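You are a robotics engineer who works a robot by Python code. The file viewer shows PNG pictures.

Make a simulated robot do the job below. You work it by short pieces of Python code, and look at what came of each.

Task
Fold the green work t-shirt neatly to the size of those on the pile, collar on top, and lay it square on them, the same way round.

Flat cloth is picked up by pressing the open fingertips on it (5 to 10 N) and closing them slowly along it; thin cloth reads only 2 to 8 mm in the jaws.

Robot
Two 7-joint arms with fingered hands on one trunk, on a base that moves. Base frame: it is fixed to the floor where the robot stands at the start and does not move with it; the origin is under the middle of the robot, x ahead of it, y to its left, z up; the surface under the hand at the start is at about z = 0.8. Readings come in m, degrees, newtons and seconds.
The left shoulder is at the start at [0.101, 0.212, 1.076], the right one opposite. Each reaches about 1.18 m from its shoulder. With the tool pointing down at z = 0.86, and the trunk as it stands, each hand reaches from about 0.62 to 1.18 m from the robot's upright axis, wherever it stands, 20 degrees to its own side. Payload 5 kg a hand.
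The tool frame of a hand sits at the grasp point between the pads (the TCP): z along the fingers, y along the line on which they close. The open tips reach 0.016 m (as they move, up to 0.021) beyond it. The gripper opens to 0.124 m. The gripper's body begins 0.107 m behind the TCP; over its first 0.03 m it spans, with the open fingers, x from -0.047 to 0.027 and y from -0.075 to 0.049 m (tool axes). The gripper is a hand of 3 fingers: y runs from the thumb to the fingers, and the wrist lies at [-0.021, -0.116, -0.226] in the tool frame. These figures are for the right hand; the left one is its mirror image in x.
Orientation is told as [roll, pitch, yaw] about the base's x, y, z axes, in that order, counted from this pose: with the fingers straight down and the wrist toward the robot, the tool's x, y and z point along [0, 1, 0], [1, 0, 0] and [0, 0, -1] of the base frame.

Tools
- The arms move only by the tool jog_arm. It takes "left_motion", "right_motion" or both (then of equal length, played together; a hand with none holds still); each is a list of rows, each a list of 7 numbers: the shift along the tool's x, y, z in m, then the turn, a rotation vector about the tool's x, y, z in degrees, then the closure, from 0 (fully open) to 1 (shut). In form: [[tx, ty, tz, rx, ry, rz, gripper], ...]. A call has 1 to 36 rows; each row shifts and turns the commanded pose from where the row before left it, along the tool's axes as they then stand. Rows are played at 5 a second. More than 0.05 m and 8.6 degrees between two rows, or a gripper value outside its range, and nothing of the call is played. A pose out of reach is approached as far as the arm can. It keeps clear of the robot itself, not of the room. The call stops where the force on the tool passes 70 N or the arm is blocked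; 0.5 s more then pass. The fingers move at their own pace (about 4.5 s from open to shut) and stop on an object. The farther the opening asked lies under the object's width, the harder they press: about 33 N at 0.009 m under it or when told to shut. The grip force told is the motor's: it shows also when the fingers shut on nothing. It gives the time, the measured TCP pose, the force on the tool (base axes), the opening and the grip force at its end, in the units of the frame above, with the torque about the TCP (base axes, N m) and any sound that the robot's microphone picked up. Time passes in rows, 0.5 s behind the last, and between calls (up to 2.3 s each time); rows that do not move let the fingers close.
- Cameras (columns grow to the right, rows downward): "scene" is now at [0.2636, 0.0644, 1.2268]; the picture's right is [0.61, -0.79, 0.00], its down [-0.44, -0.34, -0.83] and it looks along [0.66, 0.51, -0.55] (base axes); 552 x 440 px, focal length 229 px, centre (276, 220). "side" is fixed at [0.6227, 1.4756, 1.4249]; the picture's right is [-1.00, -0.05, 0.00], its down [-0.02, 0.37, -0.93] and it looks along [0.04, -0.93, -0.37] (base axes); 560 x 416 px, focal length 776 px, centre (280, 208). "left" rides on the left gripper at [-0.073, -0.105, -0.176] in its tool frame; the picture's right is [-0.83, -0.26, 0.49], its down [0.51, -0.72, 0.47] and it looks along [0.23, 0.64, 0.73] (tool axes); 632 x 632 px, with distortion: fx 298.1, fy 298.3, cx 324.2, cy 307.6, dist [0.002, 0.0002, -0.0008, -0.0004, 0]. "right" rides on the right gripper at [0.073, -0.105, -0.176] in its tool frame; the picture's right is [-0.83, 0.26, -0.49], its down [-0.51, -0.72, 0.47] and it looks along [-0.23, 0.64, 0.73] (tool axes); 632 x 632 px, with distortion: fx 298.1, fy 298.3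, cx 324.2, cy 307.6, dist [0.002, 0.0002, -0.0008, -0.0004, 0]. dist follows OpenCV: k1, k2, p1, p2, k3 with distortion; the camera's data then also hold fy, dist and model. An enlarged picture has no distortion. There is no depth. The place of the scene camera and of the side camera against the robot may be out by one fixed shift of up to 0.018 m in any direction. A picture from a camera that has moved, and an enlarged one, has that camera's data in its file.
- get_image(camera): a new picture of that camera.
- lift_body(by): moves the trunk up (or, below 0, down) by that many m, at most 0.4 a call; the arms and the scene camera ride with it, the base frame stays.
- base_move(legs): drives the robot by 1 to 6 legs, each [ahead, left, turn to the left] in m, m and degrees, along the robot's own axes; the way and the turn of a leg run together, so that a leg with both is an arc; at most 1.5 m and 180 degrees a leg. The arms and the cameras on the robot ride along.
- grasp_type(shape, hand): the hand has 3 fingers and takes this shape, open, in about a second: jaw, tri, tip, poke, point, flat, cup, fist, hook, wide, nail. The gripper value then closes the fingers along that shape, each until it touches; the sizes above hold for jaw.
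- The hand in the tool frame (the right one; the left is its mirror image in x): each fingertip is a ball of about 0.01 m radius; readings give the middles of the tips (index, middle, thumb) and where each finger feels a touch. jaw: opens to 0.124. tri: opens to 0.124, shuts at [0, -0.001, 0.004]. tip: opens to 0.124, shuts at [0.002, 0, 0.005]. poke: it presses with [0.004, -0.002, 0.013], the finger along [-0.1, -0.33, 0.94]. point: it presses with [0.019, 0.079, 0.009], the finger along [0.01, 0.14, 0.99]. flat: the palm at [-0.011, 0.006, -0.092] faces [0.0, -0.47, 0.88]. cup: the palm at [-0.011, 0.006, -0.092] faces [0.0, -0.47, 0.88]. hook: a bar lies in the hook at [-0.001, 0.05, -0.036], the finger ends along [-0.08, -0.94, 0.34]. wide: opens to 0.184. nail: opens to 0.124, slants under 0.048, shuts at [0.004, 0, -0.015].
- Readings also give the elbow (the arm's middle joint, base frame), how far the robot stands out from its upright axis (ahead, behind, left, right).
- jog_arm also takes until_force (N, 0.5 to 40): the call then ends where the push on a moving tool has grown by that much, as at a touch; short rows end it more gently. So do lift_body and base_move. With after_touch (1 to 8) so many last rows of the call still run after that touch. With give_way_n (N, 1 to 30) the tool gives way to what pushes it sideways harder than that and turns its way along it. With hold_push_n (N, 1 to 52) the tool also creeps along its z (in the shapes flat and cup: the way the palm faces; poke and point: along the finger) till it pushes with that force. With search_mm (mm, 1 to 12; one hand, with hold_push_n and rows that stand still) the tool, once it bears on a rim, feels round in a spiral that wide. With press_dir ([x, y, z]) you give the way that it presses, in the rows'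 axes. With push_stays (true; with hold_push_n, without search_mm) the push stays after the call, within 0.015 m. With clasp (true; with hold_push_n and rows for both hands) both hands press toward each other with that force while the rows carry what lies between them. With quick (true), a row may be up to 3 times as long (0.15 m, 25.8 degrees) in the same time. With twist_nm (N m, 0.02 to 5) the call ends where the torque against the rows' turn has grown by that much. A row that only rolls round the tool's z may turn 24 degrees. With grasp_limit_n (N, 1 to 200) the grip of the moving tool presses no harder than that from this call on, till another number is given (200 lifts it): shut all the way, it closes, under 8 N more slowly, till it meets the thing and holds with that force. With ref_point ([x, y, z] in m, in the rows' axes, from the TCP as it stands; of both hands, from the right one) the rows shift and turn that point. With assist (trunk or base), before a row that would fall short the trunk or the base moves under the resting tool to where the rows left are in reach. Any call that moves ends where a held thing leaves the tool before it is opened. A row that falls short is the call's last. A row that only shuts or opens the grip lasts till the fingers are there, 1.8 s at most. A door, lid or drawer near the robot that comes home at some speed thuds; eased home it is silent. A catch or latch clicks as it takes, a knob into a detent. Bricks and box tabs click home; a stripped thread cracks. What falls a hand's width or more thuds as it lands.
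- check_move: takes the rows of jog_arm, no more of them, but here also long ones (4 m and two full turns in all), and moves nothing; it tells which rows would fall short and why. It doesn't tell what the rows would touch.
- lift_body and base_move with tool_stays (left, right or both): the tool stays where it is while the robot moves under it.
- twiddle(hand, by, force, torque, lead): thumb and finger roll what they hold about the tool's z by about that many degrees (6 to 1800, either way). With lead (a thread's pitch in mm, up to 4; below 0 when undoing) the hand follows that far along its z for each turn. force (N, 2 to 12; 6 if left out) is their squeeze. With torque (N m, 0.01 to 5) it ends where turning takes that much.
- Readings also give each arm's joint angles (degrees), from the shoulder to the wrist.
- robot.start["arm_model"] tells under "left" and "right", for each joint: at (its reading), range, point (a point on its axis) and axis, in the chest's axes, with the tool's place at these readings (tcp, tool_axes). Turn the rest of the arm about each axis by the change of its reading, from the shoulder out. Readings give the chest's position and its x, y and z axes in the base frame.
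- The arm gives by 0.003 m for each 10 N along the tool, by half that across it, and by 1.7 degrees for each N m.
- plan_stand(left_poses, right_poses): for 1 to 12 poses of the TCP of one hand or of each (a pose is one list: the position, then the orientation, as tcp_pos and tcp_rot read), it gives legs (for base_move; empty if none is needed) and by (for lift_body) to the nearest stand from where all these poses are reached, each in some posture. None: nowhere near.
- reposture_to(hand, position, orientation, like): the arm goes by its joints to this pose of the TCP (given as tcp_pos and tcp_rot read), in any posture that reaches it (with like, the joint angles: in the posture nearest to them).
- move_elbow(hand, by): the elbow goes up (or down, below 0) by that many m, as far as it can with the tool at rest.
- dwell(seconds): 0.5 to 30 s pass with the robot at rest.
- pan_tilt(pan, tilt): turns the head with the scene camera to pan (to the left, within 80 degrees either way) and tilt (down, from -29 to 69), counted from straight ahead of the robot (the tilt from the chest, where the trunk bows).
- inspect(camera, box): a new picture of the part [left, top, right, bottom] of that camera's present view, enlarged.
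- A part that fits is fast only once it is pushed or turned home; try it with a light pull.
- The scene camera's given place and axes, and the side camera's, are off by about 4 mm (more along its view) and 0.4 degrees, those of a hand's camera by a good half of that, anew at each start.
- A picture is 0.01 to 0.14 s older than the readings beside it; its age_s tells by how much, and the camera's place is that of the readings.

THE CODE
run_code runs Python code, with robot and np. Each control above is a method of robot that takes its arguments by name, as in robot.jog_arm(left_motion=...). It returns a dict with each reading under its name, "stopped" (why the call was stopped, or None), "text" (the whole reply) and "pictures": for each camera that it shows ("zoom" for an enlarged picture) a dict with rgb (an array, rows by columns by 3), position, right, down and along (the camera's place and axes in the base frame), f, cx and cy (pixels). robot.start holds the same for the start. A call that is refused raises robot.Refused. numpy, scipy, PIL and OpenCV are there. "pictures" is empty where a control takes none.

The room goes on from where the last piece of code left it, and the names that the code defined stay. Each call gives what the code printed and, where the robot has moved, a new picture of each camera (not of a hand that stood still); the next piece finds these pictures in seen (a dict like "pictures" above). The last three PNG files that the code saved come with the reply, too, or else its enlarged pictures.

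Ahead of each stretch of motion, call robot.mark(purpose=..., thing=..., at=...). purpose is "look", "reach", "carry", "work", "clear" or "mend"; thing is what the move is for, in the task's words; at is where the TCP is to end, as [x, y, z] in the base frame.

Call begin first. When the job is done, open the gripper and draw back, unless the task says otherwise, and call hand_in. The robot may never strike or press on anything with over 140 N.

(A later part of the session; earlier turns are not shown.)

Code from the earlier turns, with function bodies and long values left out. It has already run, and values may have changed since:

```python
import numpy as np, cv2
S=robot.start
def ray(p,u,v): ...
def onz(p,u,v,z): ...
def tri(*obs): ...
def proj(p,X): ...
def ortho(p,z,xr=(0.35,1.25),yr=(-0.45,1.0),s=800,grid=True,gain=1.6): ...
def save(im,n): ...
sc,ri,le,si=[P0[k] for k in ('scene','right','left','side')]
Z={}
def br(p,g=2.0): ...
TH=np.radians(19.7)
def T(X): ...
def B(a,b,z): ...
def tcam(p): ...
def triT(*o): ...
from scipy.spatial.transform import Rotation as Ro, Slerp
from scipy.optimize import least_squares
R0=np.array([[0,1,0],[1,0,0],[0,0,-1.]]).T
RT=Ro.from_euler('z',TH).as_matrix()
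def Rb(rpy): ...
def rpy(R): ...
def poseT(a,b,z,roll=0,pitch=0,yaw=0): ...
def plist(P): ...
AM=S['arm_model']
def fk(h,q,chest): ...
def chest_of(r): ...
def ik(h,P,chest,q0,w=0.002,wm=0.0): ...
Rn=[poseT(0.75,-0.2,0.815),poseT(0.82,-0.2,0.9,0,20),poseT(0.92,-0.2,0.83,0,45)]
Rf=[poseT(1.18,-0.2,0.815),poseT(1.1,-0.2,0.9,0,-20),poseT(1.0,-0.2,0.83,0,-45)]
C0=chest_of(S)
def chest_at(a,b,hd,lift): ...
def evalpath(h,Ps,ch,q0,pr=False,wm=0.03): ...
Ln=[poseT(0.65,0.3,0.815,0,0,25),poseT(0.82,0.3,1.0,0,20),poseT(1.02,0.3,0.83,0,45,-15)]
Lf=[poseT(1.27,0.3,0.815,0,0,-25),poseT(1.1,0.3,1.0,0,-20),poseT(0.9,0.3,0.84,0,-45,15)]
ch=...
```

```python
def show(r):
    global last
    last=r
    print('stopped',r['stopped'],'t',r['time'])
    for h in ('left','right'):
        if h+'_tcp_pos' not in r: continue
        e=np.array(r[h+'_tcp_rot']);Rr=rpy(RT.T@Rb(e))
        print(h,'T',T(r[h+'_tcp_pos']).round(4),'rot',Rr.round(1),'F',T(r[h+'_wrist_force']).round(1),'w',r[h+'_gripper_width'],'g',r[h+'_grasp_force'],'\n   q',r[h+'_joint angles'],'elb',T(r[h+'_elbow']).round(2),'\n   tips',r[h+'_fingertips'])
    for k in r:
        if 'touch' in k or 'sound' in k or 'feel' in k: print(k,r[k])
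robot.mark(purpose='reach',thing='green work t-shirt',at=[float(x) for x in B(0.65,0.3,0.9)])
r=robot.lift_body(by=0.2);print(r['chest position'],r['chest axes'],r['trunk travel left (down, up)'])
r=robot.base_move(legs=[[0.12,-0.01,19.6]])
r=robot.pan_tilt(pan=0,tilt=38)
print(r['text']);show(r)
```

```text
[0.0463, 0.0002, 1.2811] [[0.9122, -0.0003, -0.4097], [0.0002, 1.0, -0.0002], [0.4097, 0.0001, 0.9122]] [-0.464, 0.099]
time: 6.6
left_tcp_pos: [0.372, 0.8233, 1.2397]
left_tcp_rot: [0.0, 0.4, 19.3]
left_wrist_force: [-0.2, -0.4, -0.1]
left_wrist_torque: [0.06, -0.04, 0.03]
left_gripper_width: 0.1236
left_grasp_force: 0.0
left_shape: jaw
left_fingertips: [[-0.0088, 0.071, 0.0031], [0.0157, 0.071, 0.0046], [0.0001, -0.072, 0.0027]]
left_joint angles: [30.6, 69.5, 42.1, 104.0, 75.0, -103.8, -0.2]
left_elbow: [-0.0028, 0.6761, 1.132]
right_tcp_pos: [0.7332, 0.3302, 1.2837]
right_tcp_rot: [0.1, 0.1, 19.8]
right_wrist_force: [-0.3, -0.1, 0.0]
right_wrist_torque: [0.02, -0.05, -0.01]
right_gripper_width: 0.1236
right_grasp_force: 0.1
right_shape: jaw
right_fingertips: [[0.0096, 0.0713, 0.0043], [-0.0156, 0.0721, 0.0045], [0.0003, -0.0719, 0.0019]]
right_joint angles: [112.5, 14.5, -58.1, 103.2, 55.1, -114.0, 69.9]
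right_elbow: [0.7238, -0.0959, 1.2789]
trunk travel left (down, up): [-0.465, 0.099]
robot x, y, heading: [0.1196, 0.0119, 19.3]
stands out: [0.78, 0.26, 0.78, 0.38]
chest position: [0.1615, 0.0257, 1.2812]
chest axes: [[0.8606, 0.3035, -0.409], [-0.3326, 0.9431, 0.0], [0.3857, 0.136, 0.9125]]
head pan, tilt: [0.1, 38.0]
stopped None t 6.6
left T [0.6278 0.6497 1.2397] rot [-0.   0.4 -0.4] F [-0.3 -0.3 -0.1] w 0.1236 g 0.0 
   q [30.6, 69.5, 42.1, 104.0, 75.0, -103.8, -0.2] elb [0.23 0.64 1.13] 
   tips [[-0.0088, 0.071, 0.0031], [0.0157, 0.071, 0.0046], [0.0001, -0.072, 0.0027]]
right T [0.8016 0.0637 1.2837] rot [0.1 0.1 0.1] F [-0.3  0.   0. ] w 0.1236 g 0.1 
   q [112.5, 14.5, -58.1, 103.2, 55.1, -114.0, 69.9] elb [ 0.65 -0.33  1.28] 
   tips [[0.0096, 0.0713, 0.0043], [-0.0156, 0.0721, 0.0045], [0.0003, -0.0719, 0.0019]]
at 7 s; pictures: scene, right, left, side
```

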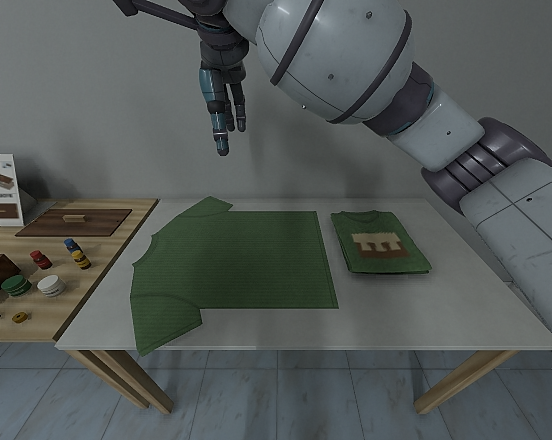

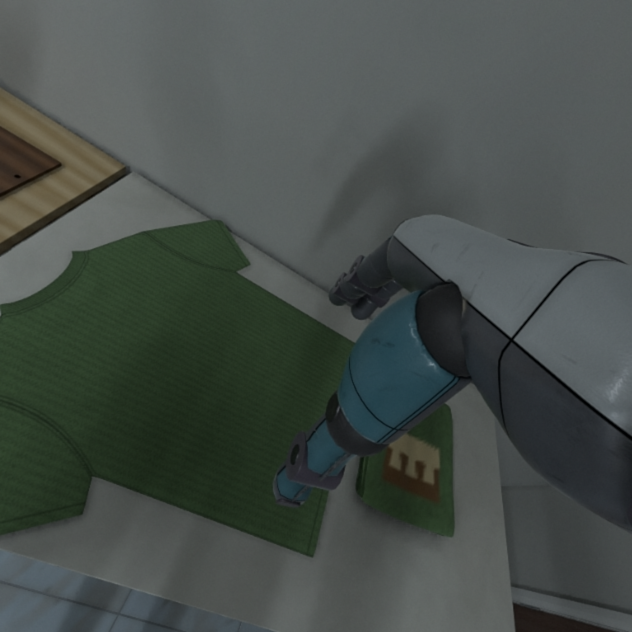

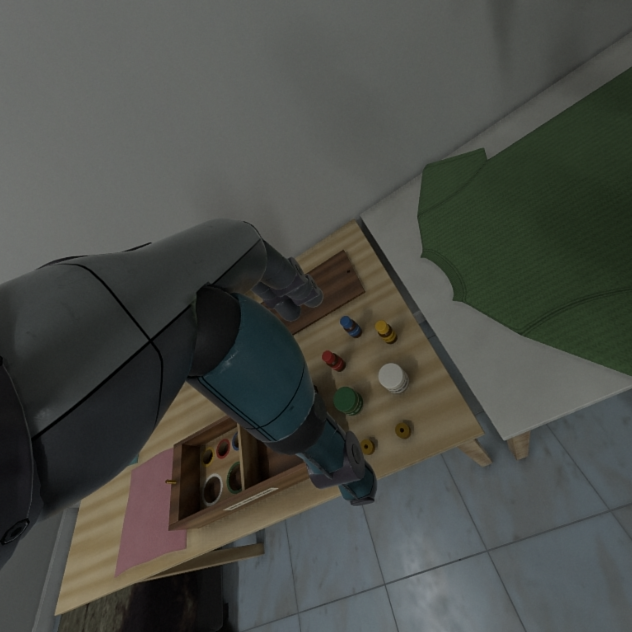

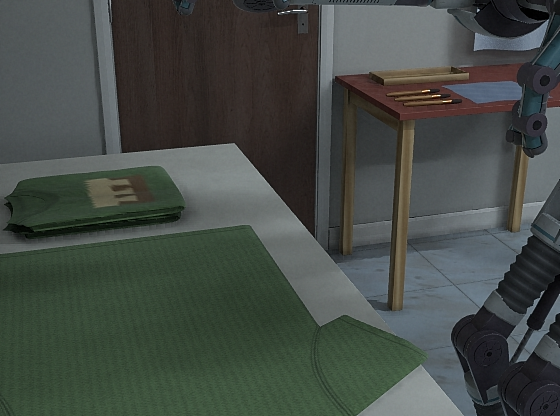

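```python
P1=dict(seen)
Z['A']=robot.inspect(camera='scene',box=[120,185,350,368])['pictures']['zoom']
Z['P']=robot.inspect(camera='scene',box=[320,195,440,290])['pictures']['zoom']
save(ortho(tcam(Z['A']),0.80,(0.55,1.4),(-0.3,0.6),s=1100),'a.png')
save(ortho(tcam(Z['P']),0.83,(0.75,1.25),(-0.65,-0.2),s=1500),'b.png')
save(ortho(tcam(P1['right']),0.80,(0.55,1.4),(-0.65,0.6),s=900),'c.png')
s1=P1['scene'];r1=P1['right'];l1=P1['left']
print('hem near',triT((s1,338.5,308.5),(r1,314,556.5),(sc,412.5,285.5),(ri,282,414)))
print('near pit',triT((s1,200,309),(r1,91,476),(sc,249,249.5),(le,561,279)))
print('far pit',triT((s1,227,211),(r1,237,271),(l1,487,158),(ri,83,113)))
print('table corner',triT((s1,55,347),(l1,504,440),(le,432,561)))
print('table far corner',triT((s1,160,198),(l1,361,217),(r1,133,172)))
```

```text
hem near (array([ 0.7115, -0.2191,  0.8073]), [0.0019, 0.0027, 0.0026, 0.0023])
near pit (array([0.709 , 0.1968, 0.8027]), [0.0054, 0.0012, 0.002, 0.0065])
far pit (array([1.2073, 0.1948, 0.8064]), [0.0007, 0.0063, 0.009, 0.0021])
table corner (array([0.6043, 0.5528, 0.7955]), [0.0066, 0.005, 0.0016])
table far corner (array([1.3123, 0.5488, 0.8042]), [0.0071, 0.0146, 0.0076])
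at 7 s; pictures: a.png, b.png, c.png
```

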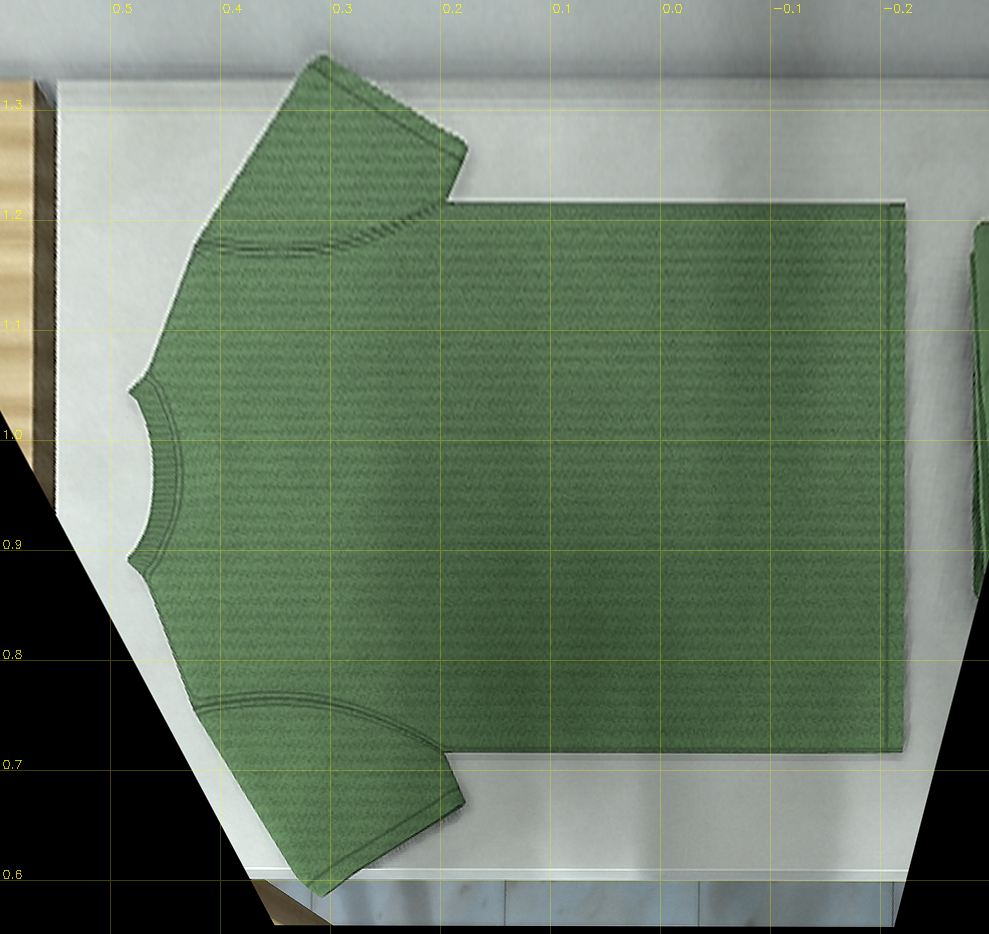

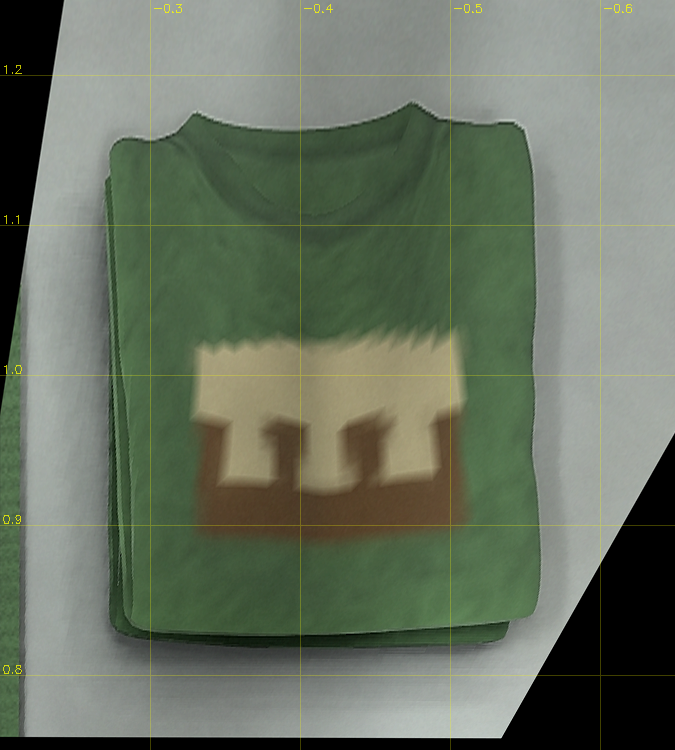

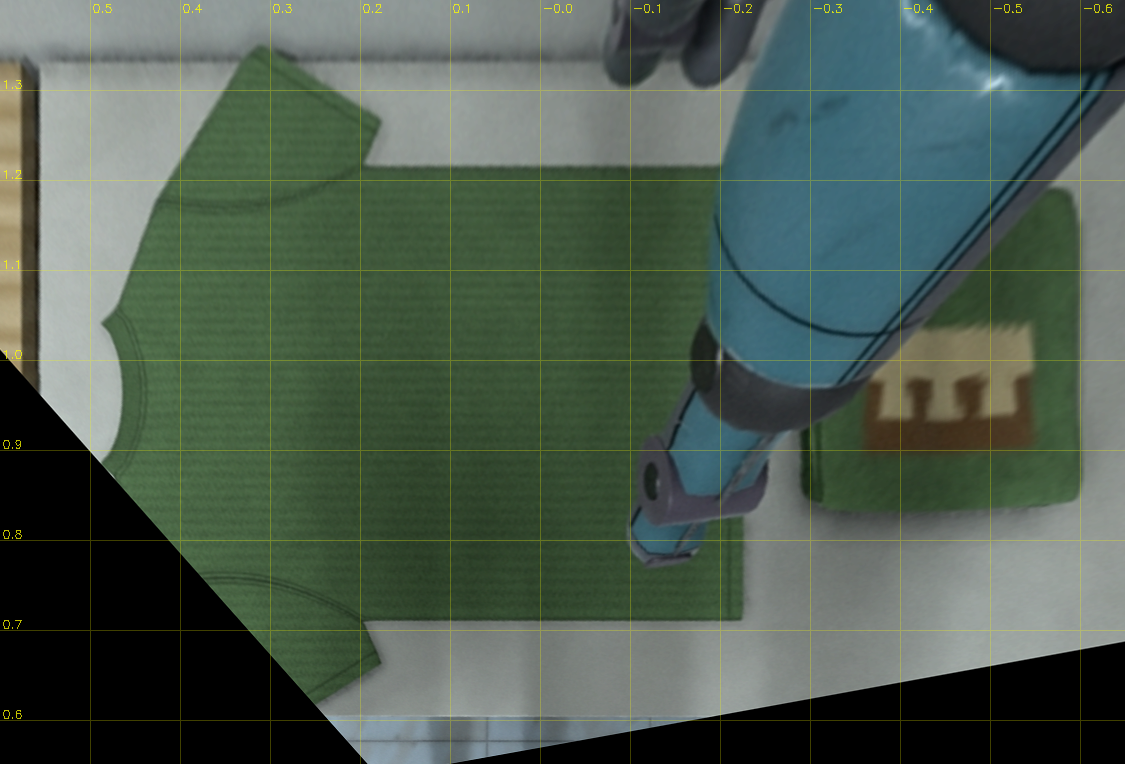

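```python
def cur(h,r=None):
    r=r or last
    return np.array(r[h+'_tcp_pos'],float),Rb(r[h+'_tcp_rot'])
def curT(h):
    p,R=cur(h);return np.r_[T(p),rpy(RT.T@R)]
def rows(P0_,Ps,gs):
    p,R=P0_;out=[]
    if np.isscalar(gs): gs=[gs]*len(Ps)
    for (p2,R2),g in zip(Ps,gs):
        out.append([float(x) for x in np.r_[R.T@(p2-p),np.degrees(Ro.from_matrix(R.T@R2).as_rotvec()),np.clip(g,0,1)]]);p,R=p2,R2
    return out
def ease(n,k=0.25):
    # trapezoid speed profile, n steps from 0 to 1
    t=(np.arange(n)+.5)/n;v=np.minimum(1,np.minimum(t,1-t)/k);s=np.cumsum(v);return s/s[-1]
from scipy.interpolate import PchipInterpolator,CubicSpline
def curve(W,n,u=None,s=None,spl=PchipInterpolator):
    # W: rows of (a,b,z,roll,pitch,yaw) in the table frame
    W=np.array(W,float)
    if u is None:
        d=np.linalg.norm(np.diff(W[:,:3],axis=0),axis=1)+0.003*np.linalg.norm(np.diff(W[:,3:],axis=0),axis=1)+1e-6
        u=np.r_[0,np.cumsum(d)]/d.sum()
    f=spl(u,W,axis=0)
    return [poseT(*w) for w in f(ease(n) if s is None else s)]
def mx(rw):
    a=np.array(rw);return round(np.linalg.norm(a[:,:3],axis=1).max(),3),round(np.linalg.norm(a[:,3:6],axis=1).max(),1)
def G(w): return 1-w/0.124
def mark(p,th,a,b,z): robot.mark(purpose=p,thing=th,at=[round(float(x),3) for x in B(a,b,z)])
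n=18
LP=curve([curT('left'),[0.66,0.34,0.95,0,0,8],[0.655,0.297,0.85,0,0,10]],n)
RP=curve([curT('right'),[0.755,-0.17,0.95,0,0,0],[0.75,-0.195,0.85,0,0,0]],n)
gs=np.minimum(1,np.arange(1,n+1)/15)*G(0.046)
lm=rows(cur('left'),LP,gs);rm=rows(cur('right'),RP,gs)
print(mx(lm),mx(rm))
print(robot.check_move(left_motion=lm,right_motion=rm)['text'])
ch=chest_of(last)
evalpath('left',LP[::4]+[LP[-1]]+Ln,ch,last['left_joint angles'],True,wm=0.01);evalpath('right',RP[::4]+[RP[-1]]+Rn,ch,last['right_joint angles'],True,wm=0.01)
```

```text
(np.float64(0.042), np.float64(0.8)) (np.float64(0.04), np.float64(0.0))
every row is in reach
left fingertips at the last pose, as now bent (base frame): [[0.582, 0.528, 0.846], [0.57, 0.549, 0.845], [0.454, 0.465, 0.848]]
right fingertips at the last pose, as now bent (base frame): [[0.836, 0.101, 0.846], [0.845, 0.078, 0.845], [0.704, 0.045, 0.848]]
left [0.63 0.65 1.24] [ -6.  77.  66. 105.  85. -90.   3.] 0.0 0.0 elbow [0.16 0.66 1.2 ]
left [0.64 0.55 1.18] [-11.  76.  62. 118.  80. -83.  18.] 0.0 0.0 elbow [0.15 0.65 1.2 ]
left [0.66 0.43 1.07] [ -9.  78.  43. 132.  65. -74.  40.] 0.0 0.0 elbow [0.16 0.65 1.2 ]
left [0.66 0.34 0.95] [-10.  99.  16. 136.  43. -57.  77.] 0.0 0.0 elbow [0.26 0.65 1.32]
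left [0.66 0.3  0.85] [-35. 114.  22. 135.  23. -55. 106.] 0.0 0.0 elbow [0.38 0.61 1.35]
left [0.66 0.3  0.85] [-36. 115.  21. 134.  22. -55. 108.] 0.0 0.0 elbow [0.38 0.61 1.35]
left [0.65 0.3  0.82] [-45. 121.  26. 133.  23. -66. 125.] 0.0 0.0 elbow [0.43 0.58 1.34]
left [0.82 0.3  1.  ] [-34. 125.  44. 104.  91. -55.  46.] 0.0 0.0 elbow [0.45 0.56 1.41]
left [1.02 0.3  0.83] [-64. 145.  60.  58. 107. -64.   5.] 0.07 10.9 elbow [0.59 0.43 1.27]
right [0.8  0.06 1.28] [134.  22. -84. 104.  74. -93.  80.] 0.0 0.0 elbow [ 0.61 -0.39  1.43]
right [ 0.79 -0.02  1.21] [132.  33. -89. 115.  71. -88.  82.] 0.0 0.0 elbow [ 0.58 -0.47  1.4 ]
right [ 0.77 -0.11  1.08] [119.  45. -90. 125.  58. -84.  81.] 0.0 0.0 elbow [ 0.54 -0.56  1.3 ]
right [ 0.76 -0.17  0.95] [ 99.  53. -86. 127.  42. -79.  78.] 0.0 0.0 elbow [ 0.48 -0.6   1.19]
right [ 0.75 -0.19  0.85] [ 82.  54. -80. 124.  31. -75.  74.] 0.0 0.0 elbow [ 0.44 -0.61  1.12]
right [ 0.75 -0.2   0.85] [ 79.  54. -77. 124.  30. -75.  73.] 0.0 0.0 elbow [ 0.43 -0.61  1.1 ]
right [ 0.75 -0.2   0.82] [ 74.  54. -74. 122.  26. -73.  71.] 0.0 0.0 elbow [ 0.42 -0.61  1.08]
right [ 0.82 -0.2   0.9 ] [ 97.  47. -83. 104.  63. -79.  58.] 0.0 0.0 elbow [ 0.51 -0.57  1.18]
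right [ 0.92 -0.2   0.83] [100.  25. -89.  57.  86. -85.  31.] 0.0 0.0 elbow [ 0.61 -0.42  1.16]
at 7 s; pictures: scene, side
```

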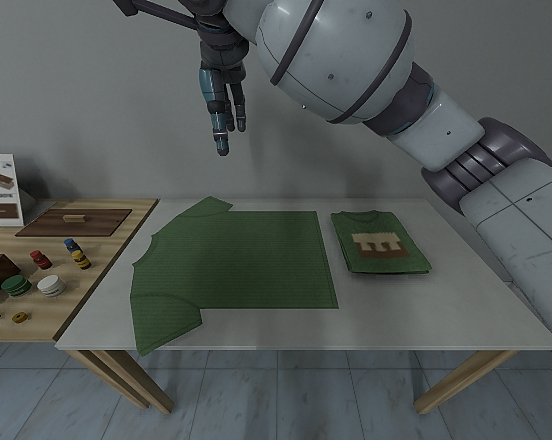

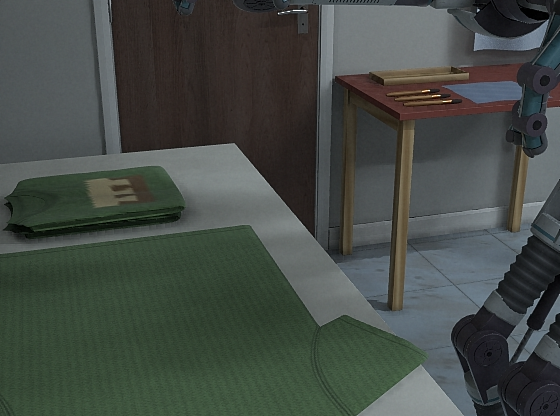

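```python
for pt in (25,35,45):
    LF=[poseT(0.655,0.297,0.815,0,0,10),poseT(0.70,0.297,0.92,0,5,5),poseT(0.82,0.297,0.97,0,15,0),poseT(0.94,0.297,0.92,0,pt-5,-5),poseT(1.0,0.297,0.83,0,pt,-10)]
    RF=[poseT(0.75,-0.195,0.815),poseT(0.77,-0.195,0.86,0,10),poseT(0.82,-0.195,0.88,0,25),poseT(0.87,-0.195,0.86,0,40),poseT(0.91,-0.195,0.83,0,55)]
    r=robot.check_move(left_motion=rows(cur('left'),LP+LF,0.6),right_motion=rows(cur('right'),RP+RF,0.6));print(pt,r['text'][:400])
```

```text
25 every row is in reach
left fingertips at the last pose, as now bent (base frame): [[0.904, 0.618, 0.796], [0.899, 0.643, 0.795], [0.776, 0.605, 0.858]]
right fingertips at the last pose, as now bent (base frame): [[0.955, 0.144, 0.769], [0.963, 0.12, 0.768], [0.882, 0.108, 0.888]]
35 every row is in reach
left fingertips at the last pose, as now bent (base frame): [[0.897, 0.617, 0.785], [0.893, 0.642, 0.785], [0.782, 0.607, 0.869]]
right fingertips at the last pose, as now bent (base frame): [[0.955, 0.144, 0.769], [0.963, 0.12, 0.768], [0.882, 0.108, 0.888]]
45 left hand would fall short: row 23 (row 23: the arm is stretched; short by 0.008 m and 0.0 degrees; the last pose is in reach with the trunk moved by -0.05 m; with assist the robot looks for a place from which the rows are in reach)
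left fingertips at the last pose, as now bent (base frame): [[0.889, 0.616, 0.776], [0.884, 0.64, 0.776], [0.789, 0.608, 0.879]]
right fingertips at the last pose, as
at 7 s; pictures: scene, side
```

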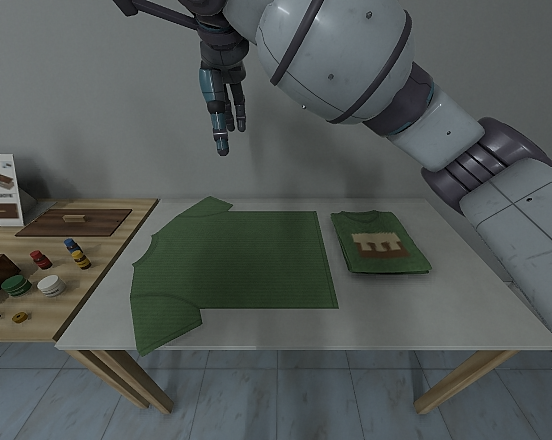

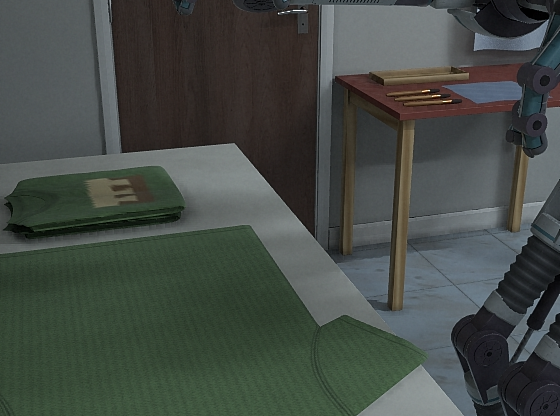

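```python
LP=curve([curT('left'),[0.66,0.34,0.95,0,0,8],[0.655,0.297,0.84,0,0,10]],n)
RP=curve([curT('right'),[0.755,-0.17,0.95,0,0,0],[0.75,-0.195,0.84,0,0,0]],n)
lm=rows(cur('left'),LP,gs);rm=rows(cur('right'),RP,gs)
mark('reach','green work t-shirt: near sleeve and hem corner',0.655,0.297,0.815)
r=robot.jog_arm(left_motion=lm,right_motion=rm);show(r);print(r['text'])
```

```text
stopped None t 10.7
left T [0.6551 0.2973 0.8399] rot [ 0.1 -0.2 10. ] F [-0.1 -0.1 -0.2] w 0.046 g 0.0 
   q [17.5, 47.5, -6.5, 133.7, 22.5, -82.3, 44.2] elb [0.18 0.53 0.95] 
   tips [[-0.0083, 0.0328, 0.0049], [0.0148, 0.0329, 0.0053], [0.0003, -0.0325, 0.0041]]
right T [ 0.7505 -0.1953  0.84  ] rot [0. 0. 0.] F [-0.2 -0.2  0. ] w 0.0472 g 0.1 
   q [86.2, 54.6, -86.0, 123.0, 30.0, -71.9, 77.1] elb [ 0.45 -0.61  1.13] 
   tips [[0.0076, 0.0328, 0.0051], [-0.0152, 0.0332, 0.0045], [0.0001, -0.0345, 0.0031]]
time: 10.7
left_tcp_pos: [0.5165, 0.5007, 0.8399]
left_tcp_rot: [0.1, -0.2, 29.7]
left_wrist_force: [-0.1, -0.1, -0.2]
left_wrist_torque: [0.02, -0.04, 0.0]
left_gripper_width: 0.046
left_grasp_force: 0.0
left_shape: jaw
left_fingertips: [[-0.0083, 0.0328, 0.0049], [0.0148, 0.0329, 0.0053], [0.0003, -0.0325, 0.0041]]
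left_joint angles: [17.5, 47.5, -6.5, 133.7, 22.5, -82.3, 44.2]
left_elbow: [-0.0101, 0.561, 0.9459]
right_tcp_pos: [0.7724, 0.0691, 0.84]
right_tcp_rot: [0.0, 0.0, 19.7]
right_wrist_force: [-0.1, -0.3, 0.0]
right_wrist_torque: [0.04, -0.01, 0.02]
right_gripper_width: 0.0472
right_grasp_force: 0.1
right_shape: jaw
right_fingertips: [[0.0076, 0.0328, 0.0051], [-0.0152, 0.0332, 0.0045], [0.0001, -0.0345, 0.0031]]
right_joint angles: [86.2, 54.6, -86.0, 123.0, 30.0, -71.9, 77.1]
right_elbow: [0.6281, -0.4261, 1.1331]
left joints allow a turn about the tool's z of: [240.0, -110.0]
right joints allow a turn about the tool's z of: [100.0, -240.0]
trunk travel left (down, up): [-0.465, 0.099]
robot x, y, heading: [0.1196, 0.0119, 19.3]
stands out: [0.71, 0.26, 0.66, 0.66]
chest position: [0.1614, 0.0257, 1.2818]
chest axes: [[0.861, 0.3036, -0.4081], [-0.3325, 0.9431, 0.0], [0.3849, 0.1357, 0.9129]]
head pan, tilt: [0.1, 38.0]
at 11 s; pictures: scene, right, left, side
```

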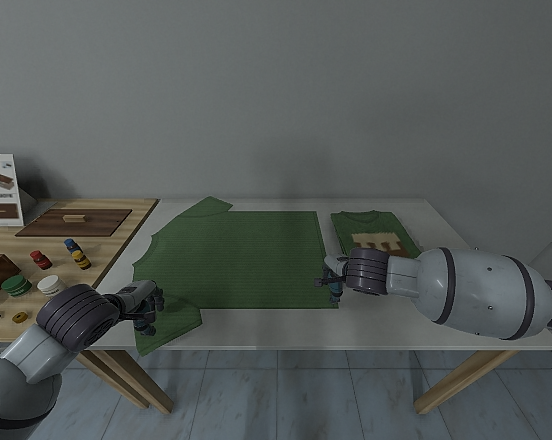

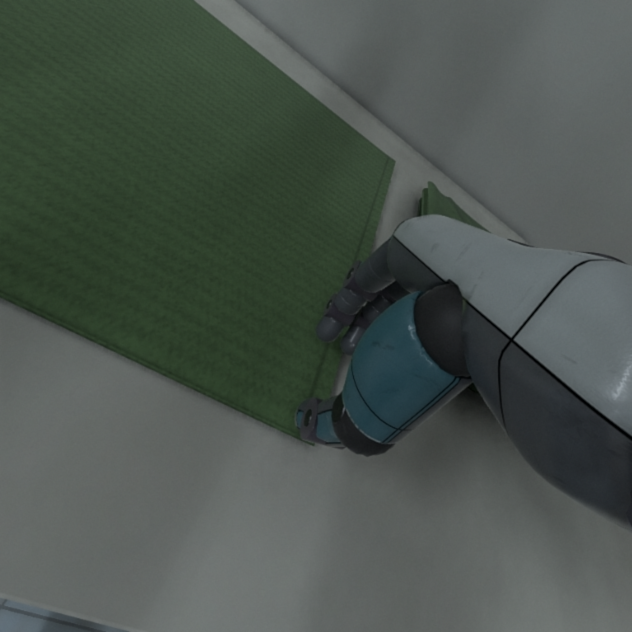

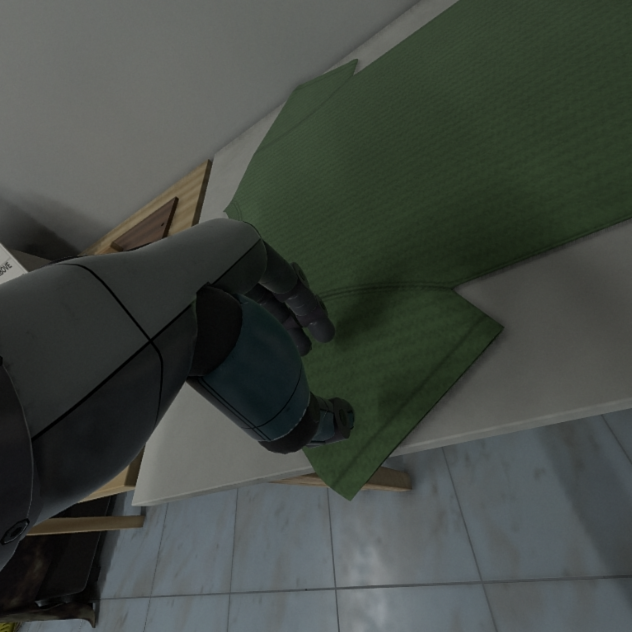

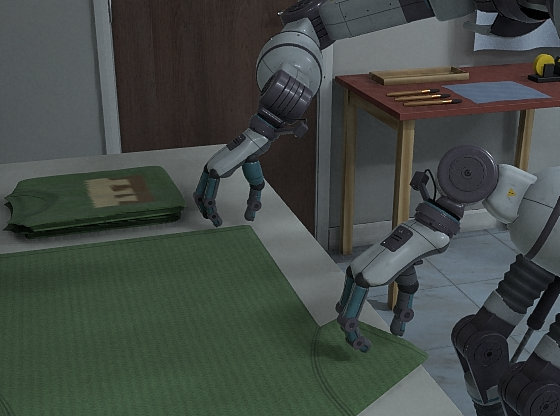

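```python
def tipsT(h,r=None):
    r=r or last;p,R=cur(h,r);return np.array([T(p+R@np.array(t)) for t in r[h+'_fingertips']])
def orthomark(p,z,ar,br_,s,pts=(),gain=2.2):
    im=ortho(tcam(p),z,ar,br_,s=s,gain=gain)
    for q in pts: cv2.circle(im,(int((br_[1]-q[1])*s),int((ar[1]-q[0])*s)),max(2,int(0.003*s)),(255,0,0),1)
    return im
P2=dict(seen)
save(orthomark(P2['right'],0.802,(0.58,0.9),(-0.3,0.05),2000,tipsT('right')),'a.png')
save(orthomark(P2['left'],0.802,(0.55,0.87),(0.1,0.45),2000,tipsT('left')),'b.png')
print(triT((P2['right'],313,446),(r1,314,556.5),(ri,282,414)))
print(triT((P2['left'],453,289),(le,561,279)),triT((P2['left'],503,327),(le,614,282)))
print(tipsT('right').round(4),tipsT('left').round(4))
```

```text
(array([ 0.7122, -0.2233,  0.8001]), [0.0028, 0.0022, 0.0007])
(array([0.7068, 0.1939, 0.7927]), [0.0013, 0.0013]) (array([0.6599, 0.1758, 0.7991]), [0.0006, 0.0006])
[[ 0.7833 -0.1877  0.8349]
 [ 0.7837 -0.2105  0.8355]
 [ 0.716  -0.1952  0.8369]] [[0.6888 0.2948 0.8351]
 [0.6849 0.3176 0.8347]
 [0.623  0.2919 0.8357]]
at 11 s; pictures: a.png, b.png
```

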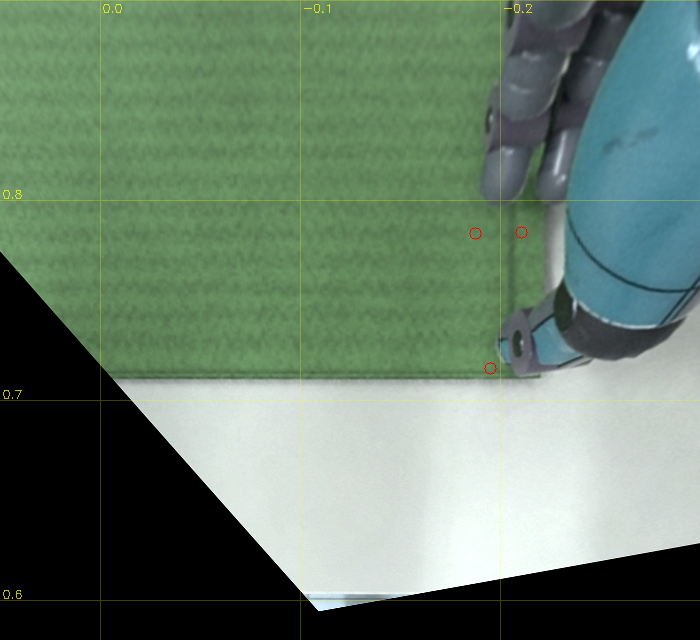

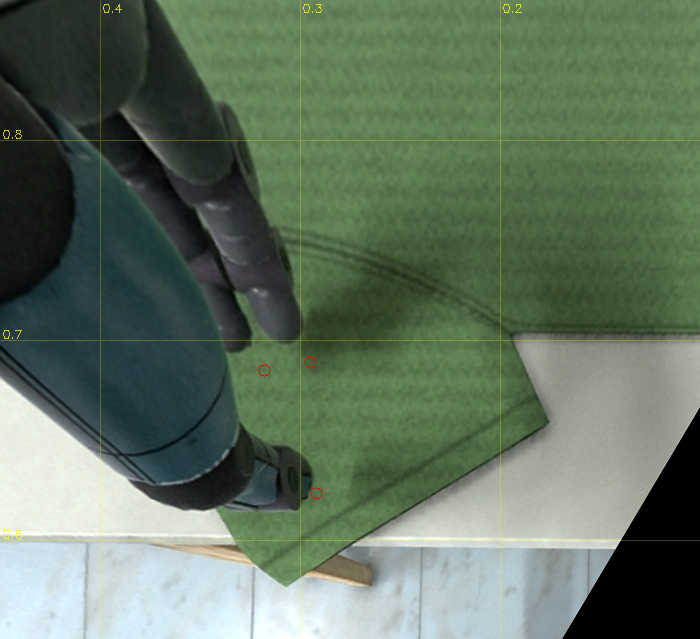

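```python
g0=G(0.046)
LP=curve([curT('left'),[0.648,0.297,0.822,0,0,10],[0.648,0.297,0.810,0,0,10]],6,s=np.linspace(0,1,7)[1:])
RP=curve([curT('right'),[0.7505,-0.197,0.822,0,0,0],[0.7505,-0.197,0.810,0,0,0]],6,s=np.linspace(0,1,7)[1:])
r=robot.jog_arm(left_motion=rows(cur('left'),LP,g0),right_motion=rows(cur('right'),RP,g0),until_force=3);show(r);print(r['text'])
```

```text
stopped stopped in row 6 (right hand): the force on the tool changed by as much as was asked; the commanded pose now lies on the row's line, as far along as the tool got t 12.4
left T [0.6477 0.2967 0.8202] rot [ 0.2  0.3 10. ] F [-0.1  0.1  0. ] w 0.046 g 0.1 
   q [15.6, 47.0, -6.9, 133.0, 21.0, -80.6, 44.2] elb [0.17 0.53 0.94] 
   tips [[-0.0083, 0.0328, 0.0049], [0.0148, 0.0329, 0.0053], [0.0003, -0.0325, 0.0041]]
right T [ 0.7503 -0.1971  0.8204] rot [ 0.  -0.1  0.1] F [-0.2  0.3  1.9] w 0.0464 g 0.0 
   q [85.2, 54.4, -87.2, 121.9, 28.0, -70.4, 77.9] elb [ 0.45 -0.61  1.13] 
   tips [[0.0085, 0.0321, 0.0062], [-0.0156, 0.032, 0.0043], [0.0001, -0.0345, 0.0031]]
time: 12.4
left_tcp_pos: [0.5098, 0.4977, 0.8202]
left_tcp_rot: [0.2, 0.3, 29.7]
left_wrist_force: [-0.1, 0.1, 0.0]
left_wrist_torque: [0.0, -0.01, -0.02]
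left_gripper_width: 0.046
left_grasp_force: 0.1
left_shape: jaw
left_fingertips: [[-0.0083, 0.0328, 0.0049], [0.0148, 0.0329, 0.0053], [0.0003, -0.0325, 0.0041]]
left_joint angles: [15.6, 47.0, -6.9, 133.0, 21.0, -80.6, 44.2]
left_elbow: [-0.0201, 0.554, 0.9419]
right_tcp_pos: [0.7728, 0.0674, 0.8204]
right_tcp_rot: [0.0, -0.1, 19.8]
right_wrist_force: [-0.3, 0.2, 1.9]
right_wrist_torque: [0.03, -0.11, 0.01]
right_gripper_width: 0.0464
right_grasp_force: 0.0
right_shape: jaw
right_fingertips: [[0.0085, 0.0321, 0.0062], [-0.0156, 0.032, 0.0043], [0.0001, -0.0345, 0.0031]]
right_joint angles: [85.2, 54.4, -87.2, 121.9, 28.0, -70.4, 77.9]
right_elbow: [0.6259, -0.4252, 1.126]
left joints allow a turn about the tool's z of: [240.0, -50.0]
right joints allow a turn about the tool's z of: [100.0, -240.0]
trunk travel left (down, up): [-0.465, 0.099]
robot x, y, heading: [0.1196, 0.012, 19.3]
stands out: [0.71, 0.26, 0.66, 0.66]
chest position: [0.1614, 0.0257, 1.2815]
chest axes: [[0.8608, 0.3036, -0.4085], [-0.3326, 0.9431, -0.0001], [0.3852, 0.136, 0.9128]]
head pan, tilt: [0.1, 38.0]
stopped in row 6 (right hand): the force on the tool changed by as much as was asked; the commanded pose now lies on the row's line, as far along as the tool got
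at 13 s; pictures: scene, right, left, side
```

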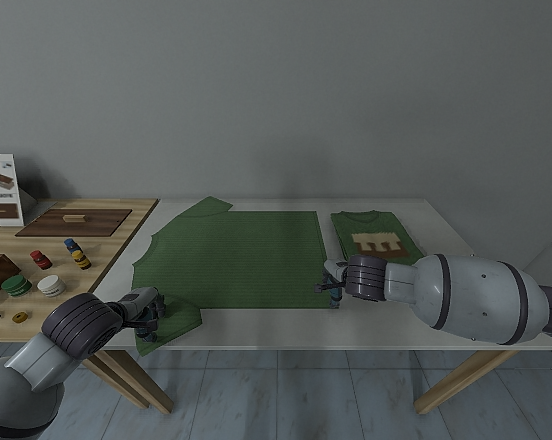

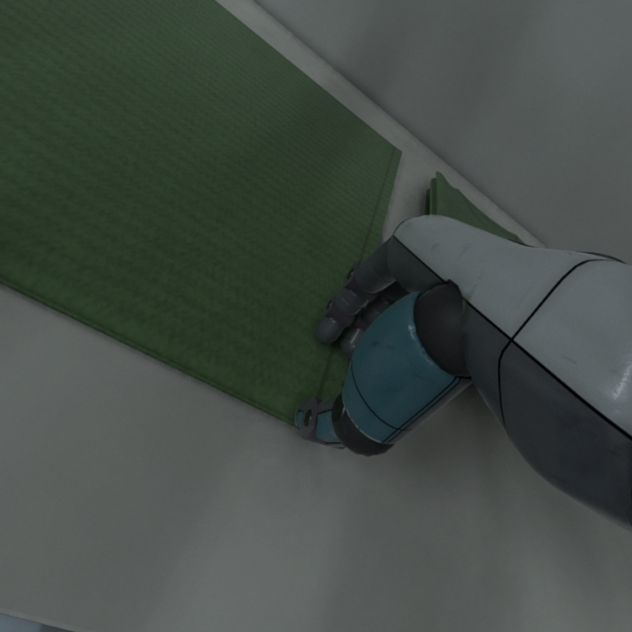

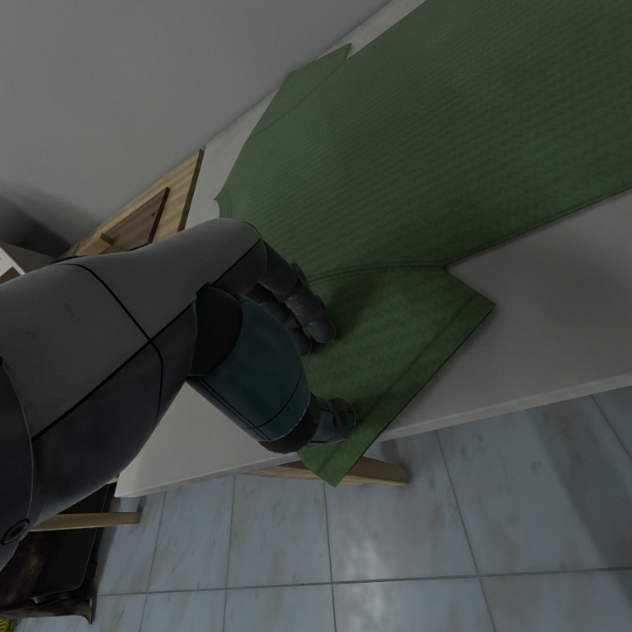

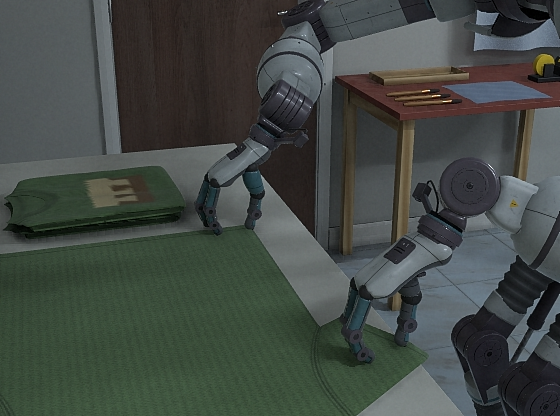

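```python
mark('work','green work t-shirt: pinch up the near side',0.67,0.3,0.815)
def pitchrow(h,deg):
    R=cur(h)[1];ax=R[:,0]  # tool x is the pitch axis
    return deg
lm=[[0,0,0,-0.5,0,0,g0]]*2+[[0,0,0,0,0,0,g0]]*5
rm=[[0,0,0,-1.2,0,0,g0]]*2+[[0,0,0,0,0,0,g0]]*5
r=robot.jog_arm(left_motion=lm,right_motion=rm,hold_push_n=8);show(r);print(r['text'])
```

```text
stopped None t 14.5
left T [0.6475 0.2963 0.8152] rot [ 0.  -0.7 10. ] F [0.1 0.6 7.7] w 0.0449 g 0.1 
   q [14.6, 46.6, -6.8, 132.8, 19.8, -79.0, 44.2] elb [0.16 0.53 0.94] 
   tips [[-0.009, 0.0337, 0.0048], [0.0166, 0.0326, 0.005], [0.0003, -0.0325, 0.0041]]
right T [ 0.7504 -0.197   0.8199] rot [ 0.1 -2.2 -0. ] F [ 0.1 -0.   7.3] w 0.0472 g 0.1 
   q [84.3, 54.6, -87.2, 122.5, 24.9, -70.1, 79.2] elb [ 0.44 -0.61  1.12] 
   tips [[0.0086, 0.0327, 0.0047], [-0.0164, 0.0339, 0.0047], [0.0001, -0.0345, 0.0031]]
right_touch [None, None, [0.0045, -0.0377, 0.0159]]
time: 14.5
left_tcp_pos: [0.5097, 0.4972, 0.8152]
left_tcp_rot: [0.0, -0.7, 29.7]
left_wrist_force: [-0.1, 0.6, 7.7]
left_mean force: [-0.11, 0.2, 7.66]
left_wrist_torque: [-0.11, 0.18, -0.02]
left_gripper_width: 0.0449
left_grasp_force: 0.1
left_shape: jaw
left_fingertips: [[-0.009, 0.0337, 0.0048], [0.0166, 0.0326, 0.005], [0.0003, -0.0325, 0.0041]]
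left_joint angles: [14.6, 46.6, -6.8, 132.8, 19.8, -79.0, 44.2]
left_elbow: [-0.0249, 0.55, 0.94]
right_tcp_pos: [0.7729, 0.0675, 0.8199]
right_tcp_rot: [0.1, -2.2, 19.7]
right_wrist_force: [0.1, 0.0, 7.3]
right_mean force: [-0.01, -0.29, 8.23]
right_wrist_torque: [-0.01, 0.22, 0.01]
right_gripper_width: 0.0472
right_grasp_force: 0.1
right_shape: jaw
right_fingertips: [[0.0086, 0.0327, 0.0047], [-0.0164, 0.0339, 0.0047], [0.0001, -0.0345, 0.0031]]
right_touch: [-, -, [0.0045, -0.0377, 0.0159]]
right_joint angles: [84.3, 54.6, -87.2, 122.5, 24.9, -70.1, 79.2]
right_elbow: [0.623, -0.428, 1.1229]
left joints allow a turn about the tool's z of: [240.0, -110.0]
right joints allow a turn about the tool's z of: [100.0, -240.0]
trunk travel left (down, up): [-0.465, 0.099]
robot x, y, heading: [0.1196, 0.0119, 19.3]
stands out: [0.71, 0.26, 0.65, 0.66]
chest position: [0.1605, 0.0252, 1.2817]
chest axes: [[0.8611, 0.3037, -0.4077], [-0.3326, 0.9431, 0.0001], [0.3845, 0.1355, 0.9131]]
head pan, tilt: [0.1, 38.0]
at 15 s; pictures: scene, left, side
```

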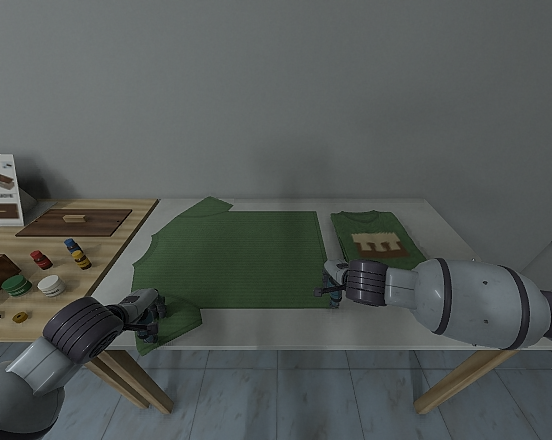

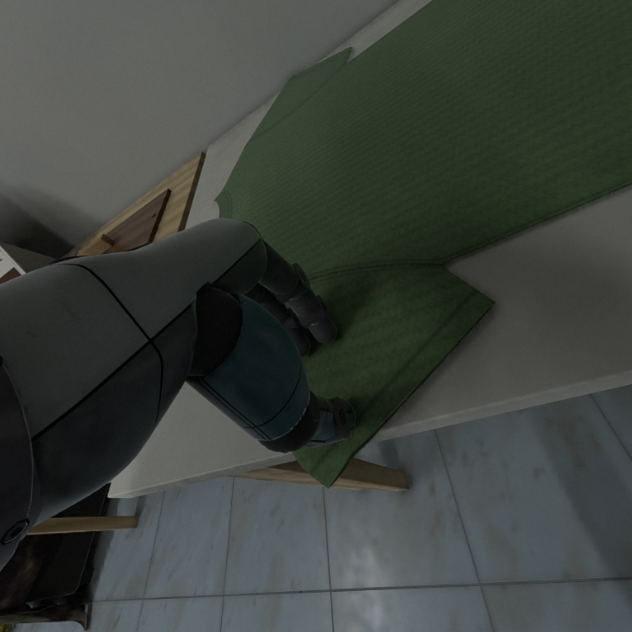

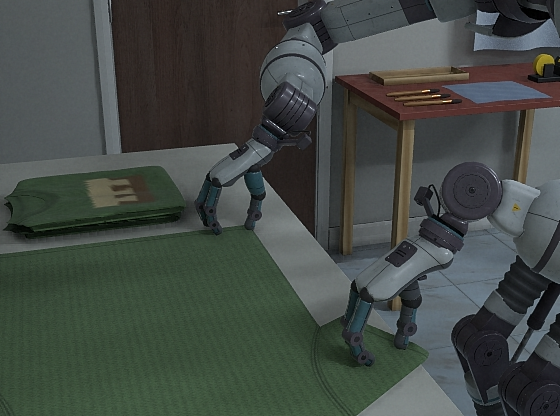

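```python
def pinchrows(w0,sgn,tilt=0,step=0.004):
    out=[[0,0,0,tilt,0,0,G(w0)],[0,0,0,0,0,0,G(w0)]]
    w=w0;tot=0
    while w>0.0101:
        w-=step;out.append([0,sgn*step/2,0,0,0,0,G(w)])
    out+= [[0,sgn*0.002,0,0,0,0,1.0],[0,0,0,0,0,0,1.0],[0,0,0,0,0,0,1.0]]
    return out
r=robot.jog_arm(left_motion=pinchrows(0.046,1,0.8),right_motion=pinchrows(0.046,1,1.0),hold_push_n=8);show(r)
def zoomat(cam,Pt,half,name=None,gain=2.0,p=None):
    p=p or robot.get_image(camera=cam)['pictures'][cam]
    u,v,_=proj(p,B(*Pt))[0];H,W=p['rgb'].shape[:2]
    u=np.clip(u,half,W-half);v=np.clip(v,half*H/W,H-half*H/W)
    z=robot.inspect(camera=cam,box=[int(u-half),int(v-half*H/W),int(u+half),int(v+half*H/W)])['pictures']['zoom']
    if name: save(br(z,gain),name)
    return z
zoomat('side',(0.77,-0.197,0.82),50,'a.png');zoomat('side',(0.67,0.297,0.82),75,'b.png');zoomat('right',(0.77,-0.197,0.81),90,'c.png',3);
```

```text
stopped None t 17.9
left T [0.6671 0.3013 0.8128] rot [-0.1 -0.3 10. ] F [-0.5  1.3  9.7] w 0.0059 g 33.3 
   q [17.6, 46.1, -7.9, 130.1, 20.9, -79.0, 43.0] elb [0.18 0.52 0.94] 
   tips [[-0.0114, 0.008, 0.0028], [0.0147, 0.0106, 0.0029], [-0.001, -0.003, -0.0002]]
right T [ 0.7708 -0.1961  0.8182] rot [ 0.3 -1.7 -0. ] F [-0.3  2.   7.1] w 0.0055 g 32.6 
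   q [84.7, 53.5, -86.4, 119.4, 26.8, -68.8, 77.4] elb [ 0.45 -0.61  1.12] 
   tips [[0.0054, 0.0102, 0.0037], [-0.0147, 0.0096, 0.0018], [-0.0017, -0.0003, -0.0008]]
at 18 s; pictures: scene, right, left, side, a.png, b.png, c.png
```

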